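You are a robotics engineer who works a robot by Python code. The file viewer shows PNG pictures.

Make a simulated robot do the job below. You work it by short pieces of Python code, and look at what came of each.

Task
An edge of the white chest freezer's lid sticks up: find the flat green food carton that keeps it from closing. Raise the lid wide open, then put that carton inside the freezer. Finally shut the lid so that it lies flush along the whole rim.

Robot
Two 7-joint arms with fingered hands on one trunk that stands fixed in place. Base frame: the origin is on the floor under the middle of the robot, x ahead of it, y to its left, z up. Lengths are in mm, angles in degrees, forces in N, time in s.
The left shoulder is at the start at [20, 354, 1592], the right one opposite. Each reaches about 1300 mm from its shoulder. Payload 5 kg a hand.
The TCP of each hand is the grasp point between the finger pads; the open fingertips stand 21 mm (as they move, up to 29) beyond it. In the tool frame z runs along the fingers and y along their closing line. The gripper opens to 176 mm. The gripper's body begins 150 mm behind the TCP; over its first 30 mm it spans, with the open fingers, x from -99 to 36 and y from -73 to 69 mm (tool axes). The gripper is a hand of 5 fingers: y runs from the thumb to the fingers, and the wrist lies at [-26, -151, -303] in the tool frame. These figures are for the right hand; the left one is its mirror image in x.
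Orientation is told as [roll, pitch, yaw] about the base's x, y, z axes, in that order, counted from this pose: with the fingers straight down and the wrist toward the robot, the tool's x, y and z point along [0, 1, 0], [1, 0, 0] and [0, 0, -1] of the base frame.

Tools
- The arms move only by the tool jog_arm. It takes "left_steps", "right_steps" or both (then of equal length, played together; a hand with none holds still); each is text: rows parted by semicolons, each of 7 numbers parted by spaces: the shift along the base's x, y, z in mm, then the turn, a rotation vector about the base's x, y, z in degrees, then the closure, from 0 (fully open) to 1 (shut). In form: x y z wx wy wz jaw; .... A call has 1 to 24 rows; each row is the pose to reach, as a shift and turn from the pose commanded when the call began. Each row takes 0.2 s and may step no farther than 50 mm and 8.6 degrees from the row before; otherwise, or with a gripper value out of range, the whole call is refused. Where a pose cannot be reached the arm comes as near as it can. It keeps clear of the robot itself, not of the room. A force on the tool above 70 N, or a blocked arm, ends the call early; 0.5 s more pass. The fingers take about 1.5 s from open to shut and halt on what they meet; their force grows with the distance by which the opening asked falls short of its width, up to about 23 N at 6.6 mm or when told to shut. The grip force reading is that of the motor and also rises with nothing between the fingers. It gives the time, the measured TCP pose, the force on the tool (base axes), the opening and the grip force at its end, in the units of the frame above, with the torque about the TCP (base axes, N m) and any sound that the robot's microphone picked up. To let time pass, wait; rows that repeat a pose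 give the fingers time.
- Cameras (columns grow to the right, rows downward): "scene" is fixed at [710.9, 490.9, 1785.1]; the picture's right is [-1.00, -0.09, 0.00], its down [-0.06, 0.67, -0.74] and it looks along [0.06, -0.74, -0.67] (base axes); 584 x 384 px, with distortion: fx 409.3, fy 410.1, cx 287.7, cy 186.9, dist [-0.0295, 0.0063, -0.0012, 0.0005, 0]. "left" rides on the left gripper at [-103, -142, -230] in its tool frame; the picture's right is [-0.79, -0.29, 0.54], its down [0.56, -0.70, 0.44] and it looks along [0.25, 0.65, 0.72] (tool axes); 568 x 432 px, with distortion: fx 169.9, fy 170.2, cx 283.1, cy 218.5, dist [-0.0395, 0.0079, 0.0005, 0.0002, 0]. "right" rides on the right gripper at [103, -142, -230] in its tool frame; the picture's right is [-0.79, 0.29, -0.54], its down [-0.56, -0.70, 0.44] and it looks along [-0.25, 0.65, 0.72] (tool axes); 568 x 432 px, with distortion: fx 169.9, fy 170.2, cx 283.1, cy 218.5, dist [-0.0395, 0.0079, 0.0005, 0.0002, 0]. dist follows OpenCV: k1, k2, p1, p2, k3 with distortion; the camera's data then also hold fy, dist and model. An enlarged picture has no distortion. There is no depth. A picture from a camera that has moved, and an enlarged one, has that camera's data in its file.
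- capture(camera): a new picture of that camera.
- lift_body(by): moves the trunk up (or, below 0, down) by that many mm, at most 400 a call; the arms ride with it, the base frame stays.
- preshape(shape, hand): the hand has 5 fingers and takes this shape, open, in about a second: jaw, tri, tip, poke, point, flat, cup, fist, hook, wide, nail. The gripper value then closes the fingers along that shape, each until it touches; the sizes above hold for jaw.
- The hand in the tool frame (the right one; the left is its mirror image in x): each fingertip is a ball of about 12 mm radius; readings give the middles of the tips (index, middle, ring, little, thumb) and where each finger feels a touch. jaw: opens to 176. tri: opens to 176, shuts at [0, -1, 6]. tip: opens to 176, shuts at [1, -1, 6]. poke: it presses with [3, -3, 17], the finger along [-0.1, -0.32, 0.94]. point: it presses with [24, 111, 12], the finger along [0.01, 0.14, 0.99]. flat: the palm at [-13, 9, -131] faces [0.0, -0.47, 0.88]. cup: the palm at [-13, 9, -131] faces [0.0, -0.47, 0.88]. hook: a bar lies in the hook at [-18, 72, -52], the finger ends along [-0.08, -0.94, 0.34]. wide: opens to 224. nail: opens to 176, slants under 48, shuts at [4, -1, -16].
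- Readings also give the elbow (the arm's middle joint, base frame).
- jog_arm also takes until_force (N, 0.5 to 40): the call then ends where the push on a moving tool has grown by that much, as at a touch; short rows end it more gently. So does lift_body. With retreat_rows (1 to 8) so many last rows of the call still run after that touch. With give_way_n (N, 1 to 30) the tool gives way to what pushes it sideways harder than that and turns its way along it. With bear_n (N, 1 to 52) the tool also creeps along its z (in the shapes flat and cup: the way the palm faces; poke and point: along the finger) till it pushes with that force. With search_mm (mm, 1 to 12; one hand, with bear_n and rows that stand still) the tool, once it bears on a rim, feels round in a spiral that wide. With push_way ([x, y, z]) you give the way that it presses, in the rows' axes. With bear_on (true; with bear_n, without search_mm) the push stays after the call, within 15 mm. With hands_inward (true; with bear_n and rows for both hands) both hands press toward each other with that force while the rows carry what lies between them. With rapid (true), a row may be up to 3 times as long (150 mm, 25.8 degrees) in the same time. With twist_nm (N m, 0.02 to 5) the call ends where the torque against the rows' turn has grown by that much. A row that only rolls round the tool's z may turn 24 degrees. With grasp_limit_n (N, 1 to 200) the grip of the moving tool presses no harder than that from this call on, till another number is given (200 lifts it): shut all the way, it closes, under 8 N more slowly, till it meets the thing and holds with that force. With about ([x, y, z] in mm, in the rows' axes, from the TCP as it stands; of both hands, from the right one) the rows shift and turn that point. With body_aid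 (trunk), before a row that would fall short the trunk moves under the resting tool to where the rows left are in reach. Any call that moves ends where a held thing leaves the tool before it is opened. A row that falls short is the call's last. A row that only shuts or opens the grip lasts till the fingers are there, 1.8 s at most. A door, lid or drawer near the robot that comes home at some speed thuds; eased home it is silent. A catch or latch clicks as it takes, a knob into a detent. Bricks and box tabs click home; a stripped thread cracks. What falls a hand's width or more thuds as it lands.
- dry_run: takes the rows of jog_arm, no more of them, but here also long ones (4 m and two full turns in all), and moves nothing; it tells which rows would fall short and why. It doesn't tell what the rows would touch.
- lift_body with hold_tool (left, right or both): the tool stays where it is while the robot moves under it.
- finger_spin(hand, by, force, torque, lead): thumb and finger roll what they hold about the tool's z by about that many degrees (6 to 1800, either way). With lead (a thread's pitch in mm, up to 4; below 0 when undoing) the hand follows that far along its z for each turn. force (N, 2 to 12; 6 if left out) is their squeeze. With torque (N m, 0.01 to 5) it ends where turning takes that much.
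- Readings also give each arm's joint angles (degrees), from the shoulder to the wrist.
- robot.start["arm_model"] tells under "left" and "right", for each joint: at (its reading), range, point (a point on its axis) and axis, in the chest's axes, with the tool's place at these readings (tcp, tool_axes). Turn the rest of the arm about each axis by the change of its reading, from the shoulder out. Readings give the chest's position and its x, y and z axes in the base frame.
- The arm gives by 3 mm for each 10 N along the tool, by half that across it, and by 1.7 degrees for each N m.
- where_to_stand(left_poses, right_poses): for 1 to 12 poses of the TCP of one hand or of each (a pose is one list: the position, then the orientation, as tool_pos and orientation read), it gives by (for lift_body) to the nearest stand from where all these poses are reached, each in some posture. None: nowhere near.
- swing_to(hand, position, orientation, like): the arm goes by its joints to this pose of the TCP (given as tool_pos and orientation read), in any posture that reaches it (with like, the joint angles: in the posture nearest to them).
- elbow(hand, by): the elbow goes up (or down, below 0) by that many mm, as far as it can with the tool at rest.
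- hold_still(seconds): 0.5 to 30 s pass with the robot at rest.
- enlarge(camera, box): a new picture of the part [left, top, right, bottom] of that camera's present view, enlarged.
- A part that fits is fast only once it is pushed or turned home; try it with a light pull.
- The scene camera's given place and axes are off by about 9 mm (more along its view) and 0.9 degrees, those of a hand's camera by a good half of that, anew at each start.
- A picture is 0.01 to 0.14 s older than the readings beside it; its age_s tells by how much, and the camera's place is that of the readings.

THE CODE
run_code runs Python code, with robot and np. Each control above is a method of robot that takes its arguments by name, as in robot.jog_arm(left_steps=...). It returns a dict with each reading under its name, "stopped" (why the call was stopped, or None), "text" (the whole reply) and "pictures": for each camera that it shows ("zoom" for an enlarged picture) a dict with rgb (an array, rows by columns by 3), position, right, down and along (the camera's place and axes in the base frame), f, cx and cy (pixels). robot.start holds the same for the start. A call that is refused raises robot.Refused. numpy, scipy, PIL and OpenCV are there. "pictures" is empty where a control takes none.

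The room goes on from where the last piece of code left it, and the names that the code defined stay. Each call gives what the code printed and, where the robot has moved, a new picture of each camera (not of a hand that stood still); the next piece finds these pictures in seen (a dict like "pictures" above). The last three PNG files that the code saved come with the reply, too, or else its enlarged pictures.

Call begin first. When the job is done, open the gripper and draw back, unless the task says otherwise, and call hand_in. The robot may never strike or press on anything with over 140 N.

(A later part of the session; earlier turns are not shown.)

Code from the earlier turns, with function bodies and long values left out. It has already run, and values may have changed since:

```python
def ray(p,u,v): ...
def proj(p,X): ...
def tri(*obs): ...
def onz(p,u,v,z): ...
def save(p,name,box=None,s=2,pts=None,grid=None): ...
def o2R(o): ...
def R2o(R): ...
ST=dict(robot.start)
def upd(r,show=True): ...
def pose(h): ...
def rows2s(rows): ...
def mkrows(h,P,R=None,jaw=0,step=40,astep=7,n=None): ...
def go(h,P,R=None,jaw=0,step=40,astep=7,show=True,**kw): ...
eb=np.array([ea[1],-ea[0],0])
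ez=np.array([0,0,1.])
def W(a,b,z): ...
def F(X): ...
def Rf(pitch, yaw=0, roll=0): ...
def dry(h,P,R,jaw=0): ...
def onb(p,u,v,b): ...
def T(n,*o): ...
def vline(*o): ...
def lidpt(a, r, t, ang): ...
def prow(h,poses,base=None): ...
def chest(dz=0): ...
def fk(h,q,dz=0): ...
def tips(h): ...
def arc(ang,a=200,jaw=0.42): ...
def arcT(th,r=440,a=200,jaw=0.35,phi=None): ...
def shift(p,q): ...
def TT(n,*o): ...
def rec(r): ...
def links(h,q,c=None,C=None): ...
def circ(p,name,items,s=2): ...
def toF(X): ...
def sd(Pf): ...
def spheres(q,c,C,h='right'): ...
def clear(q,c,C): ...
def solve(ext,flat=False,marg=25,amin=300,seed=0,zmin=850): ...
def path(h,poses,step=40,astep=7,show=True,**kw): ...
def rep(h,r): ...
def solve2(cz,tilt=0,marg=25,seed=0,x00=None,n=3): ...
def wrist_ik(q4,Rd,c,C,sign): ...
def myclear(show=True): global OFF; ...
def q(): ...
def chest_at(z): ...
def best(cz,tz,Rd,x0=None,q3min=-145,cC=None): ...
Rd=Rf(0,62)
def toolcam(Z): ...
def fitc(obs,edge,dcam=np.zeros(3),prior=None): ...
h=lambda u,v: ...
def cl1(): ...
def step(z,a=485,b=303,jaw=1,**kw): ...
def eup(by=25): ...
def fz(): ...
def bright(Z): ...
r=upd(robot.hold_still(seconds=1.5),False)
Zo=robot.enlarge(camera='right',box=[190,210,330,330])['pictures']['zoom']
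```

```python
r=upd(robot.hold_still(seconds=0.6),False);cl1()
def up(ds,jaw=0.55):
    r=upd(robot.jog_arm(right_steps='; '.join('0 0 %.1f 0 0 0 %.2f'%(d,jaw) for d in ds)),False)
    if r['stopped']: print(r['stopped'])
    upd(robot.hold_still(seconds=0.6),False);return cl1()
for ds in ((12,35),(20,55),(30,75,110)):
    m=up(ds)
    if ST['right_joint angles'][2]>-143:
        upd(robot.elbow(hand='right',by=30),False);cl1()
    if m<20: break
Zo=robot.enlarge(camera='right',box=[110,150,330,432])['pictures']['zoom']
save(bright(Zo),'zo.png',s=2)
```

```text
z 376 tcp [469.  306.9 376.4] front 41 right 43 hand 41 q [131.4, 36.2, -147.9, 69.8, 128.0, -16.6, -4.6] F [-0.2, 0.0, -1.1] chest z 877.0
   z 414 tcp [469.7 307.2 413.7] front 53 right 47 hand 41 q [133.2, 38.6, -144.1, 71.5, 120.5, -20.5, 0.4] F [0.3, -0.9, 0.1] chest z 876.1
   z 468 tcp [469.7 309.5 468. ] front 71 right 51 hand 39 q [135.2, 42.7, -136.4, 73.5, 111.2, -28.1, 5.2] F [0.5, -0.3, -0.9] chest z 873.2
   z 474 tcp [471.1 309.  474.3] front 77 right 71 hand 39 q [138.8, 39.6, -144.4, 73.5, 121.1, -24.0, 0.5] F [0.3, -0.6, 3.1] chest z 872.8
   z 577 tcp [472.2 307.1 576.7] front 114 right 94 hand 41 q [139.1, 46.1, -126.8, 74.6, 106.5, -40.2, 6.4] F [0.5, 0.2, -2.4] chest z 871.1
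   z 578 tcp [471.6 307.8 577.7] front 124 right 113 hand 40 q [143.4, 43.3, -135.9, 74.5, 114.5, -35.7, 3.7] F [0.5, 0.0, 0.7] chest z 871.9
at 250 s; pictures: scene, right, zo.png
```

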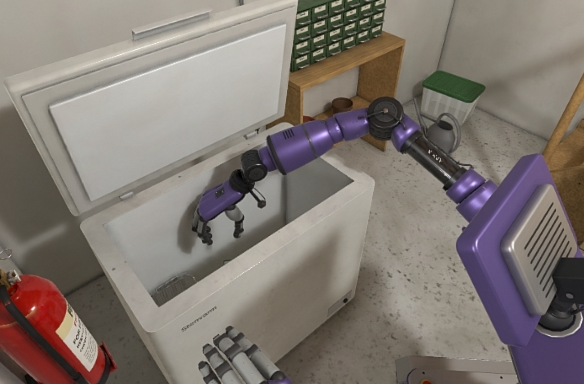

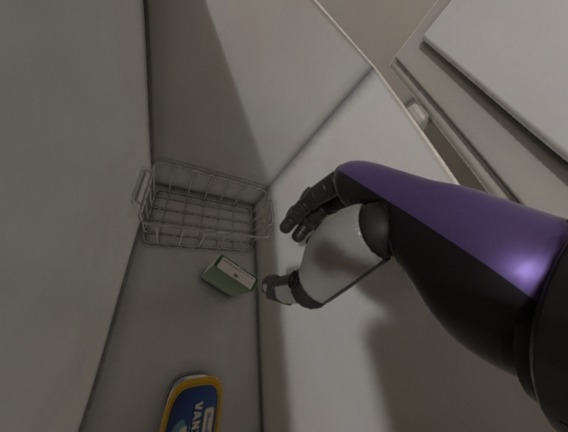

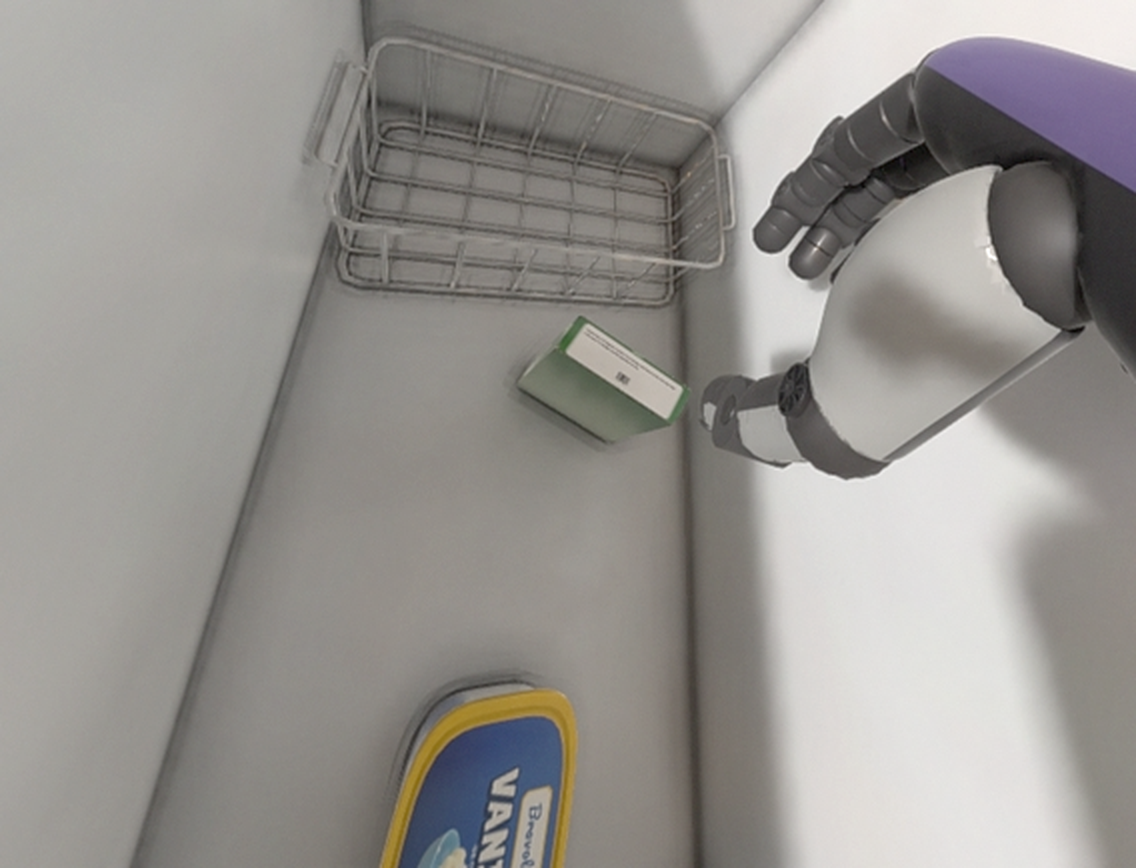

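```python
r=path('right',[(W(455,265,790),Rd,0.55)],step=38);myclear()
if ST['right_joint angles'][2]>-115: upd(robot.elbow(hand='right',by=60),False);myclear()
r=path('right',[(W(410,210,1020),Rd,0.55)],step=38);myclear()
for by in (250,250,190):
    r=upd(robot.lift_body(by=by,hold_tool='both'),False);rep('right',r);myclear();print('   left',F(ST['left_tool_pos']),F(ST['left_elbow']),ST['trunk travel left (down, up)'])
    if r['stopped']: break
```

```text
t 252.1 right F [453.8 265.4 790.2] o [-0.5, 0.1, 16.6] force(abz) [-0.  -0.4 -0.3] T [0.0, 0.05, 0.01] w 78.8 0.1 stop 
  clear forearm 163 (sphere 0, box 7) elbow/upper 210 hand 92 off [ 20.4  -1.7 -22. ] wrist [ 307.4  213.4 1091.6] elbow [-119.3   16.1 1053.9] q [149.3, 49.1, -116.6, 78.2, 104.6, -57.8, 9.6] chest [119.5   0.5 875.7] 25.9
t 254.0 right F [ 412.   210.4 1018.2] o [0.3, 0.0, 16.7] force(abz) [ 1.   1.  -1.9] T [0.13, 0.12, 0.03] w 78.8 0.0 stop 
  clear forearm 171 (sphere 0, box 7) elbow/upper 249 hand 124 off [ 21.4   0.7 -22.4] wrist [ 263.7  160.6 1319. ] elbow [-114.3   -7.1 1102.9] q [156.6, 46.3, -100.0, 69.8, 104.6, -81.0, 8.5] chest [122.6   0.7 871.5] 26.3
t 258.4 right F [ 410.6  212.6 1021.1] o [0.4, 0.0, 16.7] force(abz) [ 0.8 -0.4  1.1] T [0.01, -0.06, -0.03] w 78.8 0.0 stop 
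  clear forearm 168 (sphere 0, box 7) elbow/upper 352 hand 121 off [ 21.1  -2.4 -16.3] wrist [ 261.6  163.6 1321.8] elbow [-173.2  -23.2 1275.8] q [128.1, 51.0, -110.5, 80.3, 100.1, -58.9, 11.9] chest [  55.1    0.7 1122. ] 9.5
   left [ 758.  -280.1  873.6] [  768.4 -1085.9   835.7] [-283.0, 518.0]
t 262.9 right F [ 412.3  211.4 1018.7] o [0.4, 0.1, 16.7] force(abz) [-0.5 -0.8 -0.5] T [-0.01, 0.01, 0.03] w 78.8 0.1 stop 
  clear forearm 170 (sphere 0, box 7) elbow/upper 321 hand 123 off [ 18.1  -1.3 -15.6] wrist [ 263.1  162.1 1319.2] elbow [-159.5  -24.3 1443.9] q [105.8, 49.3, -118.3, 79.8, 93.1, -38.1, 15.4] chest [  25.2    0.9 1373.8] 2.1
   left [ 758.1 -280.   874. ] [  663.7 -1069.9   991.3] [-533.0, 268.0]
t 266.3 right F [ 412.2  211.4 1018.8] o [0.6, 0.2, 16.7] force(abz) [ 1.3 -0.3  0.5] T [-0.01, -0.01, 0.02] w 78.8 0.1 stop 
  clear forearm 168 (sphere 0, box 7) elbow/upper 300 hand 123 off [ 13.9  -0.7 -15. ] wrist [ 262.2  163.7 1319.2] elbow [-118.8  -22.7 1549. ] q [90.6, 44.4, -120.9, 71.6, 90.4, -24.1, 15.7] chest [  24.3    0.6 1564.1] 0.9
   left [ 758.1 -279.8  873.5] [ 606.4 -983.9 1138.7] [-723.0, 78.0]
at 266 s; pictures: scene, right
```

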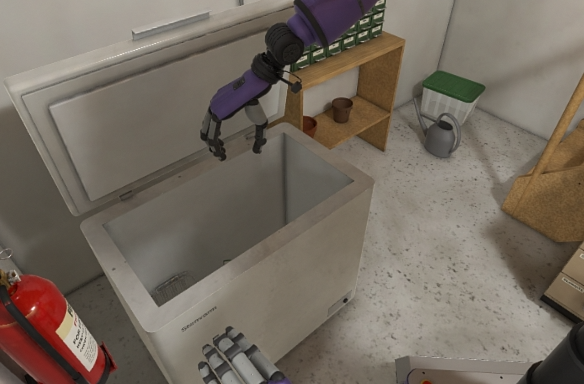

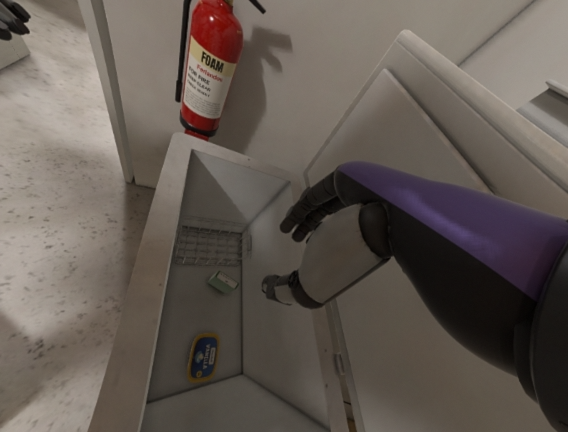

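```python
r=upd(robot.elbow(hand='right',by=-200),False);myclear()
Pt,Rt_,_=arcT(73.5,435,phi=14)
upv=-eb*np.cos(np.radians(79))+ez*np.sin(np.radians(79))
ps=[(W(300,200,1200),Rf(5,35),0.15),(W(230,280,1380),Rf(18,15),0.15),(Pt+5*eb+150*upv,Rt_,0.15)]
print(robot.dry_run(right_steps=rows2s(prow('right',ps+[(Pt+5*eb,Rt_,0.15)]+[arcT(t,435) for t in (60,45,30,15)])))['text'])
r=path('right',ps,step=30,astep=5);myclear();print(tips('right'))
Zp=robot.enlarge(camera='right',box=[150,130,400,380])['pictures']['zoom']
```

```text
clear forearm 168 (sphere 0, box 7) elbow/upper 391 hand 122 off [ 16.1  -2.  -14.2] wrist [ 261.8  163.4 1320.9] elbow [-148.1  -72.6 1341.1] q [51.5, 42.1, -50.2, 71.7, 58.6, -53.7, 3.2] chest [  22.1    1.2 1565.7] 0.9
every row is in reach
right fingertips at the last pose, as now bent (base frame): [[755.0, -576.0, 1018.0], [735.0, -596.0, 1018.0], [710.0, -612.0, 1022.0], [679.0, -618.0, 1033.0], [716.0, -550.0, 923.0]]
t 274.6 right F [ 199.2  435.9 1393. ] o [-0.1, -26.5, -45.1] force(abz) [ 0.6  0.5 -0.1] T [0.03, 0.02, 0.01] w 150.9 0.0 stop 
  clear forearm 116 (sphere 0, box 7) elbow/upper 339 hand -142 off [ 21.2  -1.  -14.4] wrist [ 170.9  163.8 1593.4] elbow [-229.6  -41.7 1439.1] q [61.2, 54.2, -41.3, 88.0, 13.9, -81.8, 60.0] chest [  22.3    0.8 1565.4] 0.9
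[[ 209.9  516.6 1425.2]
 [ 180.2  516.6 1425.5]
 [ 151.3  515.  1431.9]
 [ 124.4  503.2 1456.4]
 [ 199.3  358.5 1348.8]]
at 275 s; pictures: scene, right, 380_zoom.png
```

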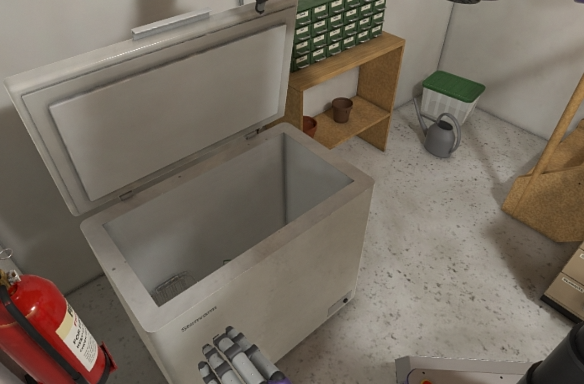

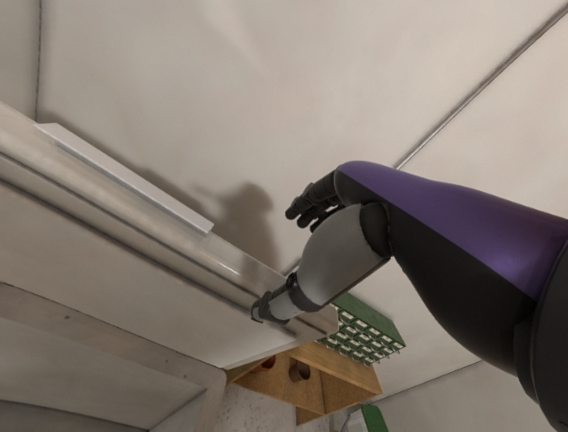

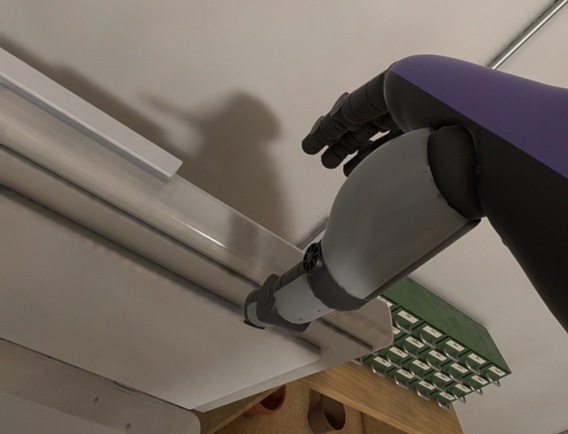

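```python
def arcC(th,r=435,a=200,jaw=0.35):
    return arcT(th,r,a,jaw,phi=-6+20*np.clip((th-10)/63,0,1))
r=path('right',[(Pt+5*eb,Rt_,0.15)],step=15,until_force=6)
if not r['stopped']:
    r=path('right',[arcC(73.5)],step=2)
    for ths in ((71,68,65),(62,59,56),(53,50,47)):
        r=path('right',[arcC(t) for t in ths],step=12,until_force=15)
        if r['stopped']: break
```

```text
t 281.8 right F [ 199.8  460.  1248.9] o [-0.1, -26.5, -45.1] force(abz) [1.2 0.3 0.7] T [-0.03, 0.02, -0.01] w 150.9 0.1 stop 
t 282.7 right F [ 198.9  457.5 1249.4] o [-0.3, -26.5, -45.4] force(abz) [0.7 1.7 0.5] T [0.01, 0.09, 0.06] w 117.7 13.9 stop 
    ['right_touch: [-, -, -, [-77.4, 52.5, -59.0], -]']
    touch F: [None, None, None, array([ 121.8,  477.9, 1326. ]), None]
t 285.9 right F [ 197.1  396.  1240.5] o [-0.6, -32.6, -44.4] force(abz) [-2.5  4.  12.6] T [-0.34, 0.63, 0.3] w 115.9 0.1 stop 
    ['right_touch: [-, -, -, [-76.9, 52.5, -56.7], -]']
    touch F: [None, None, None, array([ 121. ,  410.5, 1317.2]), None]
t 289.4 right F [ 200.2  326.3 1199.8] o [-1.2, -38.4, -44.6] force(abz) [1.3 1.8 9.6] T [-0.48, 0.83, 0.09] w 115.9 0.0 stop 
    ['right_touch: [-, -, -, [-78.9, 49.1, -72.3], -]']
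    touch F: [None, None, None, array([ 122.7,  319.9, 1288.2]), None]
t 292.5 right F [ 199.7  271.  1164.5] o [1.3, -44.8, -46.6] force(abz) [1.  2.5 7. ] T [-0.22, 0.6, 0.16] w 115.9 0.0 stop 
    ['right_touch: [-, -, -, [-82.5, 56.4, -78.2], -]']
    touch F: [None, None, None, array([ 115.7,  255.3, 1258.4]), None]
at 293 s; pictures: scene, right
```

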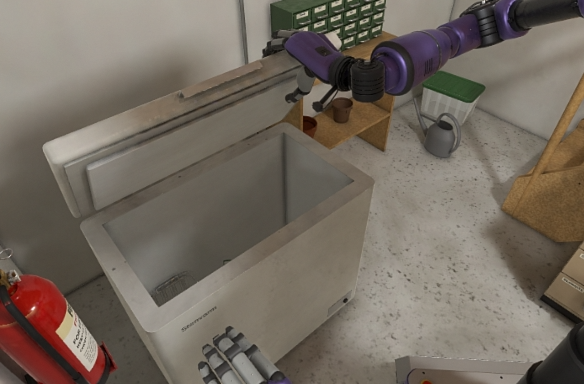

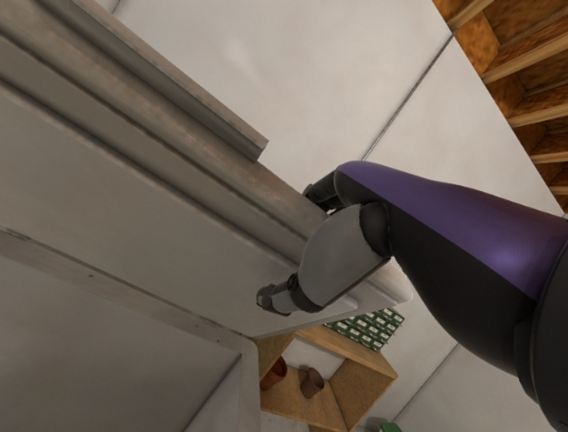

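```python
for ths in ((44,41,38),(35,32,29),(26,23,20),(17,14)):
    r=path('right',[arcC(t,450) for t in ths],step=12,until_force=15)
    if r['stopped']: break
r=upd(robot.hold_still(seconds=1.0),False);rep('right',r);print(tips('right'),r['right_joint angles'])
```

```text
t 296.0 right F [ 199.4  207.2 1130.9] o [0.6, -50.8, -45.2] force(abz) [-2.   1.8  6.2] T [-0.18, 0.43, 0.12] w 115.6 0.1 stop 
    ['right_touch: [-, -, -, [-78.3, 47.5, -66.7], -]']
    touch F: [None, None, None, array([ 120.4,  186.3, 1209.3]), None]
t 299.4 right F [ 199.9  159.4 1075. ] o [-0.1, -56.8, -45.6] force(abz) [0.3 0.1 5.3] T [-0.14, 0.4, 0.03] w 115.5 0.1 stop 
    ['right_touch: [-, -, -, [-78.7, 47.3, -71.5], -]']
    touch F: [None, None, None, array([ 121.5,  125. , 1153.8]), None]
t 302.7 right F [ 197.6  123.5 1014.8] o [-0.9, -63.8, -44.8] force(abz) [ 0.3 -3.   5.4] T [-0.35, 0.38, -0.28] w 115.5 0.1 stop 
    ['right_touch: [-, -, -, [-79.1, 47.6, -74.5], -]']
    touch F: [None, None, None, array([ 119.3,   77.3, 1090.9]), None]
t 305.1 right F [200.2 107.3 969.2] o [1.5, -66.6, -46.5] force(abz) [-0.2 -2.2  4.3] T [-0.14, 0.34, -0.13] w 115.5 0.1 stop 
    ['right_touch: [-, -, -, [-80.6, 42.8, -83.8], -]']
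    touch F: [None, None, None, array([ 118.7,   47.6, 1040.9]), None]
t 306.1 right F [200.4 107.5 969. ] o [1.6, -66.5, -46.5] force(abz) [-0.4 -1.1  4.6] T [-0.11, 0.37, -0.07] w 115.5 0.0 stop 
    ['right_touch: [-, -, -, [-80.1, 41.5, -85.1], -]']
    touch F: [None, None, None, array([ 119.2,   46.4, 1040.1]), None]
[[ 210.6  141.2 1029.2]
 [ 181.   141.3 1029.4]
 [ 151.9  136.1 1033.1]
 [ 128.1  115.4 1033.6]
 [ 201.2   84.2  901.5]] [20.7, 37.7, -68.2, 87.7, -63.1, -102.3, 114.7]
at 306 s; pictures: scene, right
```

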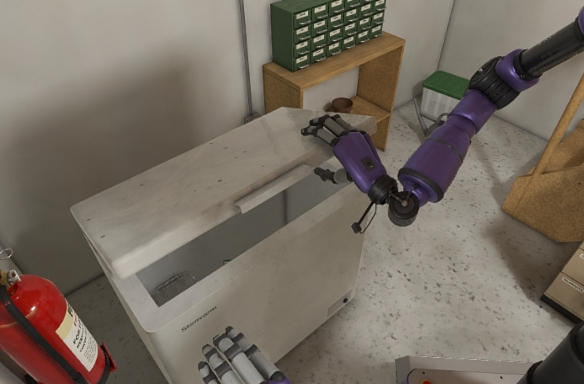

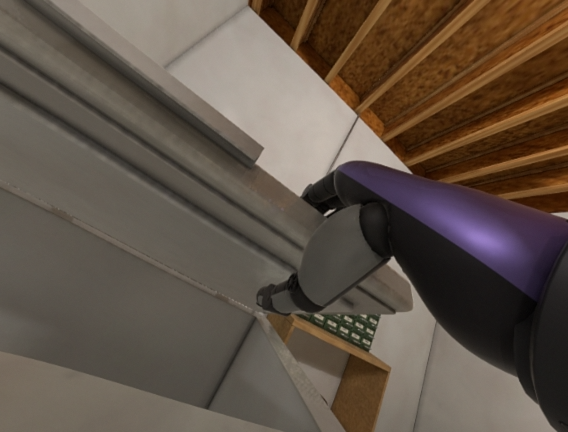

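```python
P,R=pose('right')
out=-eb*np.cos(np.radians(22))+ez*np.sin(np.radians(22));nrm=eb*np.sin(np.radians(22))+ez*np.cos(np.radians(22))
r=path('right',[(P+8*nrm,R,0.3),(P+8*nrm+150*out,Rf(62),0.3)],step=15,until_force=10)
if not r['stopped']:
    r=path('right',[(W(300,-40,1160),Rf(40,10),1),(W(400,100,1110),Rf(15,20),1)],step=25,astep=5)
    r=upd(robot.jog_arm(right_steps='0 0 0 0 0 0 1; 0 0 0 0 0 0 1',grasp_limit_n=15),False);rep('right',r)
    print(tips('right'),r['right_joint angles'])
```

```text
t 312.9 right F [ 201.2  -26.7 1032.9] o [1.3, -62.7, -46.3] force(abz) [-0.2  0.6  0.2] T [0.0, -0.02, 0.0] w 124.5 0.1 stop 
t 317.1 right F [ 401.4   99.9 1106.1] o [0.0, -14.9, -25.4] force(abz) [-0.1 -0.2 -0.8] T [0.02, 0.01, 0.0] w 0.1 20.2 stop 
t 318.8 right F [ 401.3   98.1 1110.1] o [0.0, -14.9, -25.4] force(abz) [-0.3 -0.1 -0.4] T [0.0, 0.01, 0.03] w 0.1 14.7 stop 
[[ 415.2  103.7 1105.6]
 [ 385.8  111.1 1106.4]
 [ 359.6  122.7 1111. ]
 [ 334.4  130.  1134.8]
 [ 399.    92.  1104.4]] [29.3, 27.1, -28.4, 106.9, -4.0, -87.1, 52.5]
at 319 s; pictures: scene, right
```

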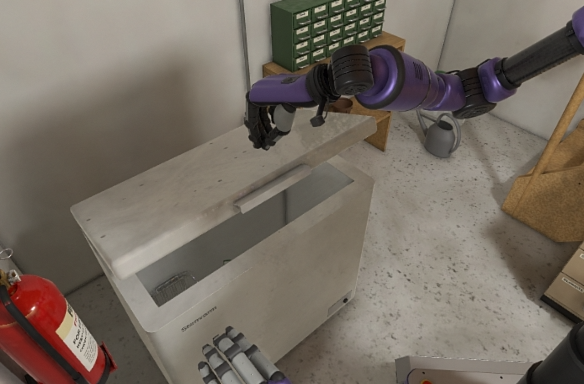

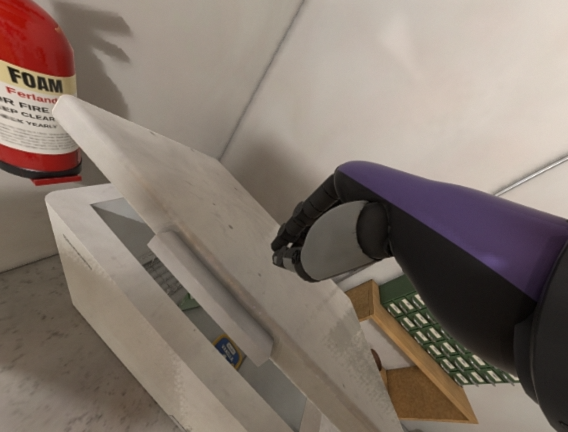

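```python
Rp=Rf(15,20)
pp_=lambda ang:(lidpt(410,465,76,ang),Rp,1)
r=path('right',[pp_(26)],step=15,until_force=10)
for angs in ((23,20),(17,14),(11,8),(6,4)):
    r=path('right',[pp_(t) for t in angs],step=10,until_force=14)
    if r['stopped']: break
```

```text
t 321.5 right F [ 409.3  134.7 1065.8] o [0.0, -14.8, -25.4] force(abz) [ 0.3 -0.   0.6] T [0.0, -0.03, 0.03] w 0.1 14.7 stop 
t 323.9 right F [ 410.5  110.5 1027.6] o [-0.3, -15.3, -25.1] force(abz) [0.4 2.4 3.1] T [-0.06, -0.03, 0.04] w 0.1 15.4 stop 
t 326.4 right F [411.3  88.  979.8] o [0.2, -15.0, -25.3] force(abz) [0.9 0.4 2.5] T [0.01, -0.06, -0.05] w 0.1 15.0 stop 
t 328.9 right F [408.9  69.9 935.3] o [0.2, -14.9, -25.3] force(abz) [0.8 0.1 1.6] T [0.03, -0.01, -0.02] w 0.1 15.6 stop 
t 330.6 right F [408.8  61.1 903.1] o [-0.1, -15.1, -25.6] force(abz) [-1.   0.9  1.5] T [-0.01, -0.02, 0.02] w 0.1 15.0 stop
at 331 s; pictures: scene, right
```

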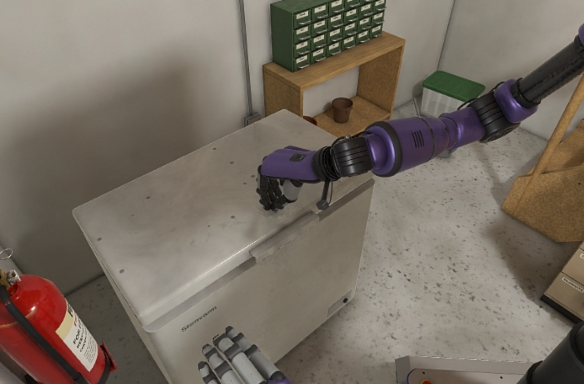

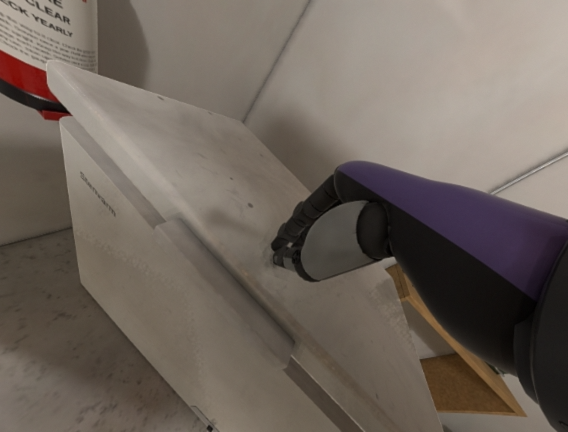

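```python
r=path('right',[pp_(2),pp_(0),pp_(-2.5)],step=3,until_force=10)
r=upd(robot.hold_still(seconds=1.0),False);rep('right',r)
Zq=robot.enlarge(camera='left',box=[290,120,568,330])['pictures']['zoom']
save(Zq,'zq.png',s=2)
```

```text
t 334.1 right F [409.5  55.3 872.5] o [-0.3, -14.9, -25.0] force(abz) [ 0.2 -0.5  2. ] T [0.05, -0.05, -0.01] w 0.1 14.8 stop stopped in row 15 (right hand): the force on the tool changed by as much as was asked; the
    ['heard: click']
t 335.1 right F [409.4  55.9 873.1] o [-0.3, -14.9, -25.0] force(abz) [-0.7 -0.3  0. ] T [0.03, 0.0, 0.0] w 0.1 15.0 stop
at 335 s; pictures: scene, right, zq.png
```

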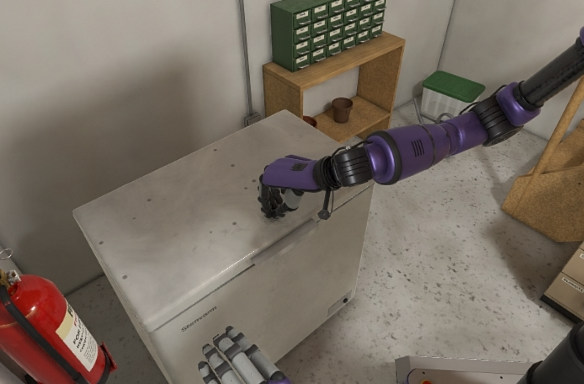

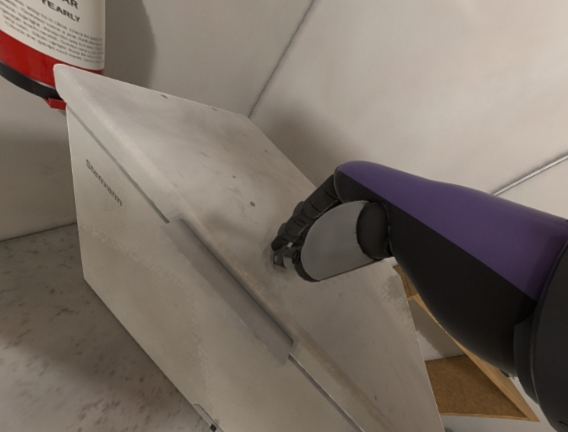

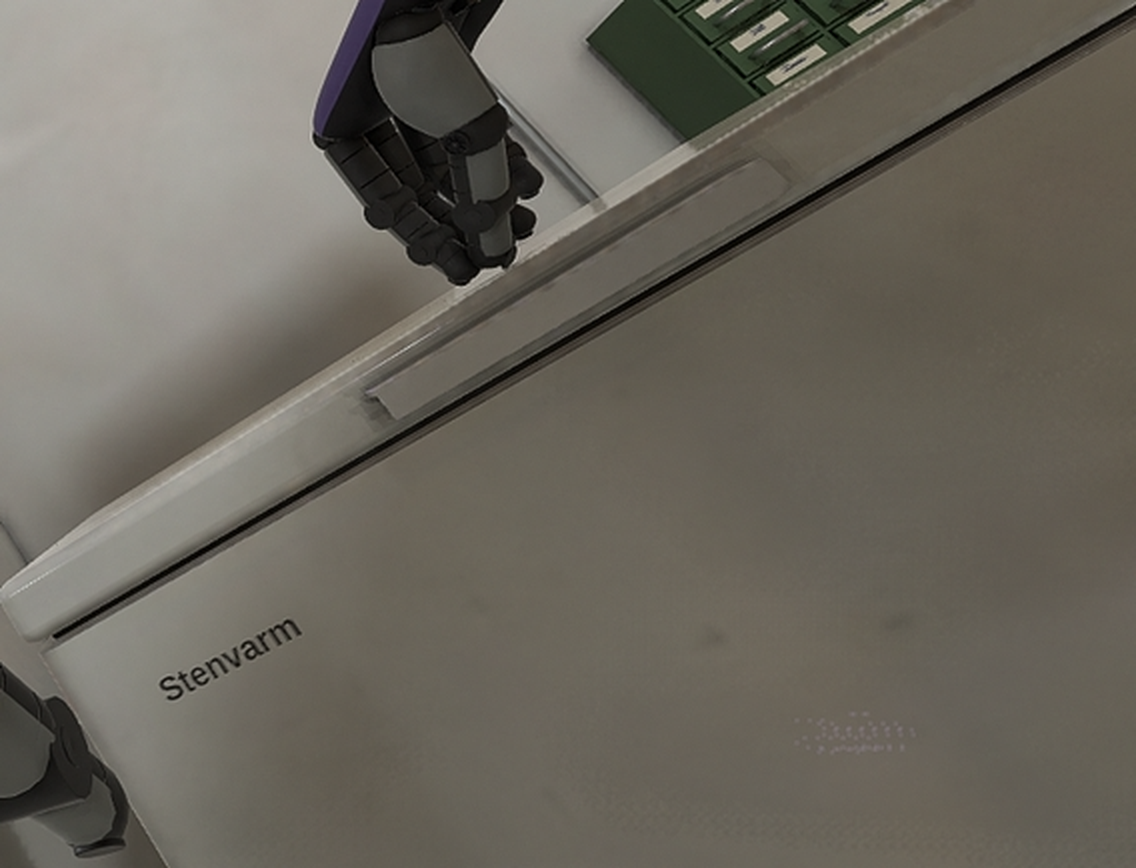

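```python
box=[0,150,200,340]
b0=robot.enlarge(camera='scene',box=[110,270,200,340])['pictures']['zoom']
r=upd(robot.jog_arm(right_steps='; '.join('0 0 %.1f 0 0 0 1'%(-k) for k in range(1,9)),until_force=10),False);rep('right',r)
b1=robot.enlarge(camera='scene',box=[110,270,200,340])['pictures']['zoom']
P,R=pose('right')
r=path('right',[(P+40*ez,R,1)],step=10)
r=path('right',[(W(330,20,1130),Rf(10,35),0)],step=30)
r=upd(robot.jog_arm(right_steps='0 0 0 0 0 0 0; 0 0 0 0 0 0 0',grasp_limit_n=200),False)
r=upd(robot.hold_still(seconds=3),False);rep('right',r)
b2=robot.enlarge(camera='scene',box=[110,270,200,340])['pictures']['zoom']
print(shift(b0,b1),shift(b1,b2))
Zq=robot.enlarge(camera='left',box=[290,90,568,330])['pictures']['zoom']
Zr=robot.enlarge(camera='scene',box=[60,90,400,350])['pictures']['zoom']
save(Zq,'zq.png',s=2);save(Zr,'zr.png',s=2);save(b2,'b2.png',s=1.5)
```

```text
t 337.0 right F [410.6  53.5 873. ] o [-0.3, -14.9, -25.0] force(abz) [-0.  -0.7  0.2] T [0.03, -0.02, 0.0] w 0.1 15.2 stop stopped in row 7 (right hand): the force on the tool changed by as much as was asked; the 
t 338.2 right F [410.2  54.3 912. ] o [-0.3, -14.9, -25.0] force(abz) [ 0.1 -0.1 -0.8] T [0.02, 0.01, 0.01] w 0.1 14.8 stop 
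t 340.2 right F [ 330.3   20.6 1130.7] o [0.4, -10.4, -10.4] force(abz) [-0.8 -0.2 -1.6] T [0.03, -0.04, 0.0] w 168.4 0.2 stop 
t 343.8 right F [ 328.8   19.6 1131.6] o [0.3, -10.1, -10.5] force(abz) [ 0.6 -0.7  0.3] T [0.01, 0.0, -0.01] w 168.4 0.0 stop 
((0.012161614928345443, 0.009492556106920347), 1.02492172648112) ((-0.006858253051518659, -0.0021790141735209545), 1.0177132949829102)
at 344 s; pictures: scene, right, zq.png, zr.png, b2.png
```

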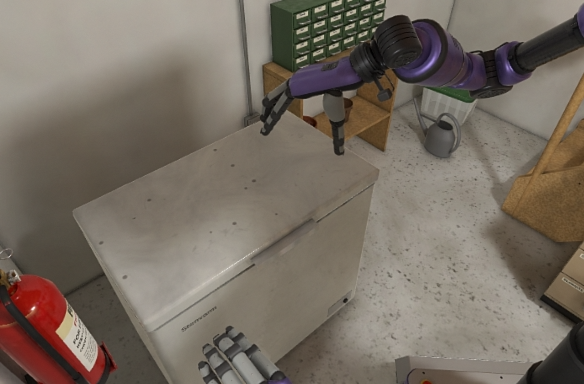

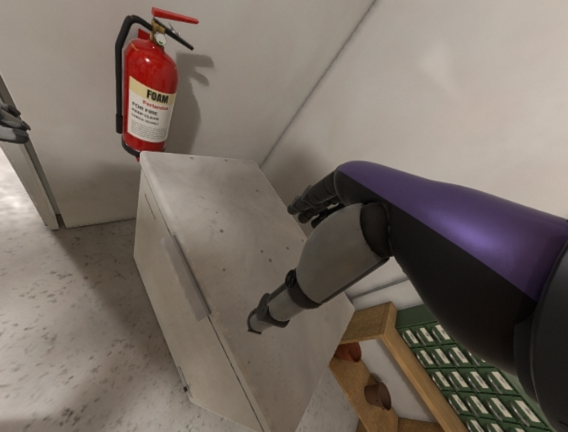

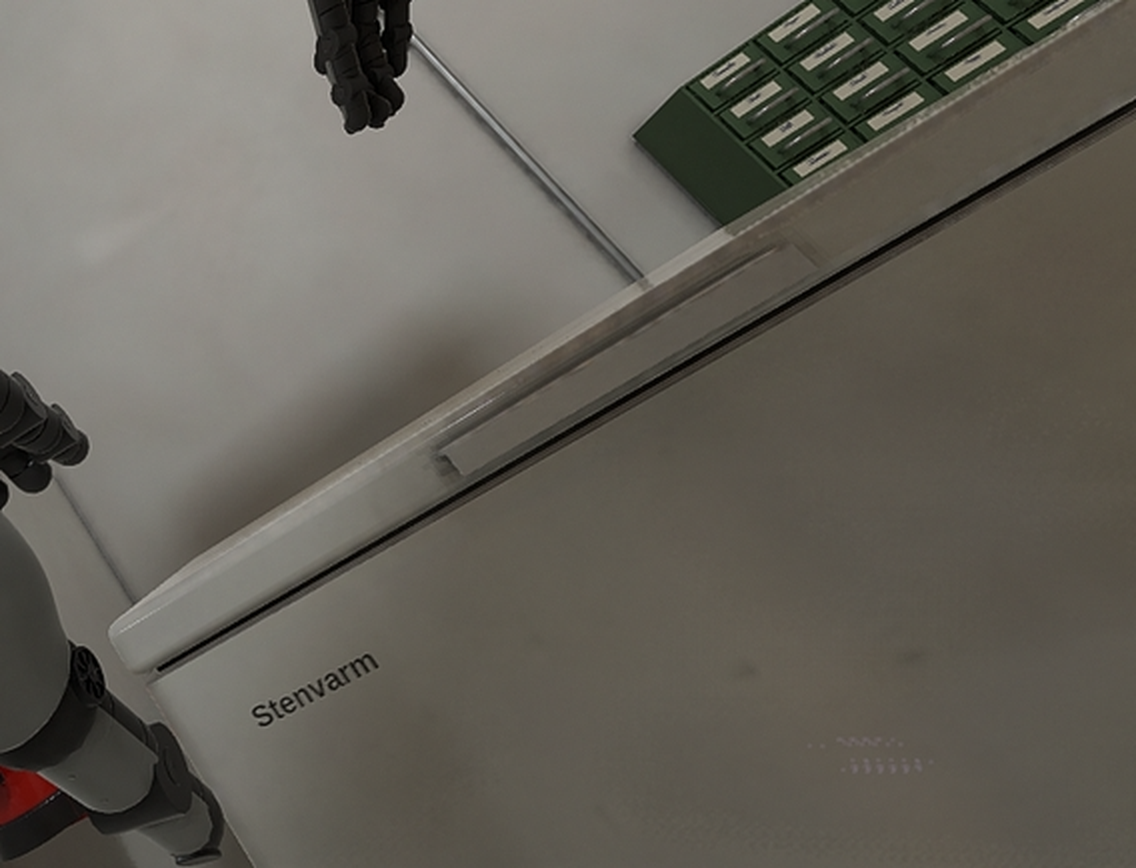

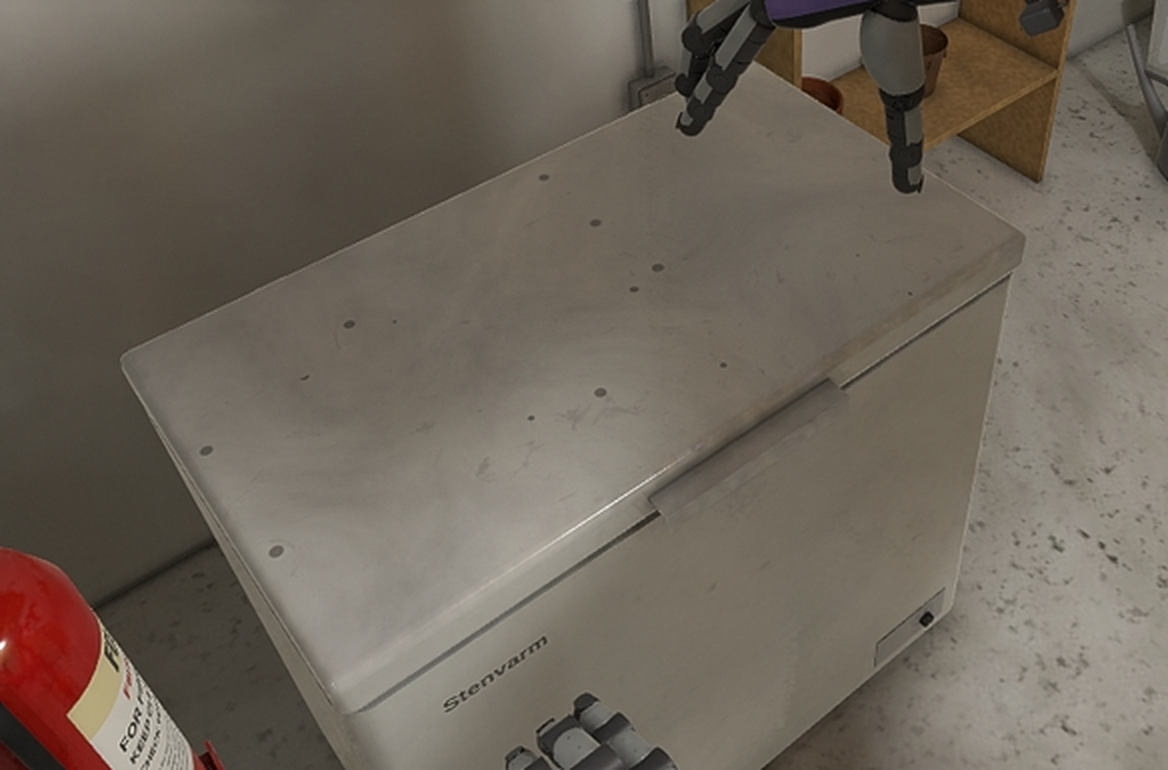

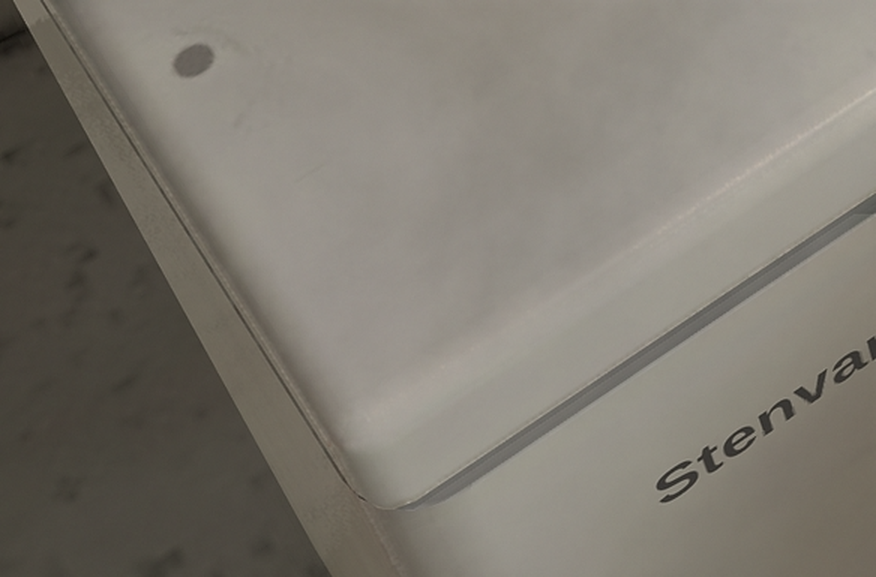

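Request:
hand_in()

```text
Handed in.
```

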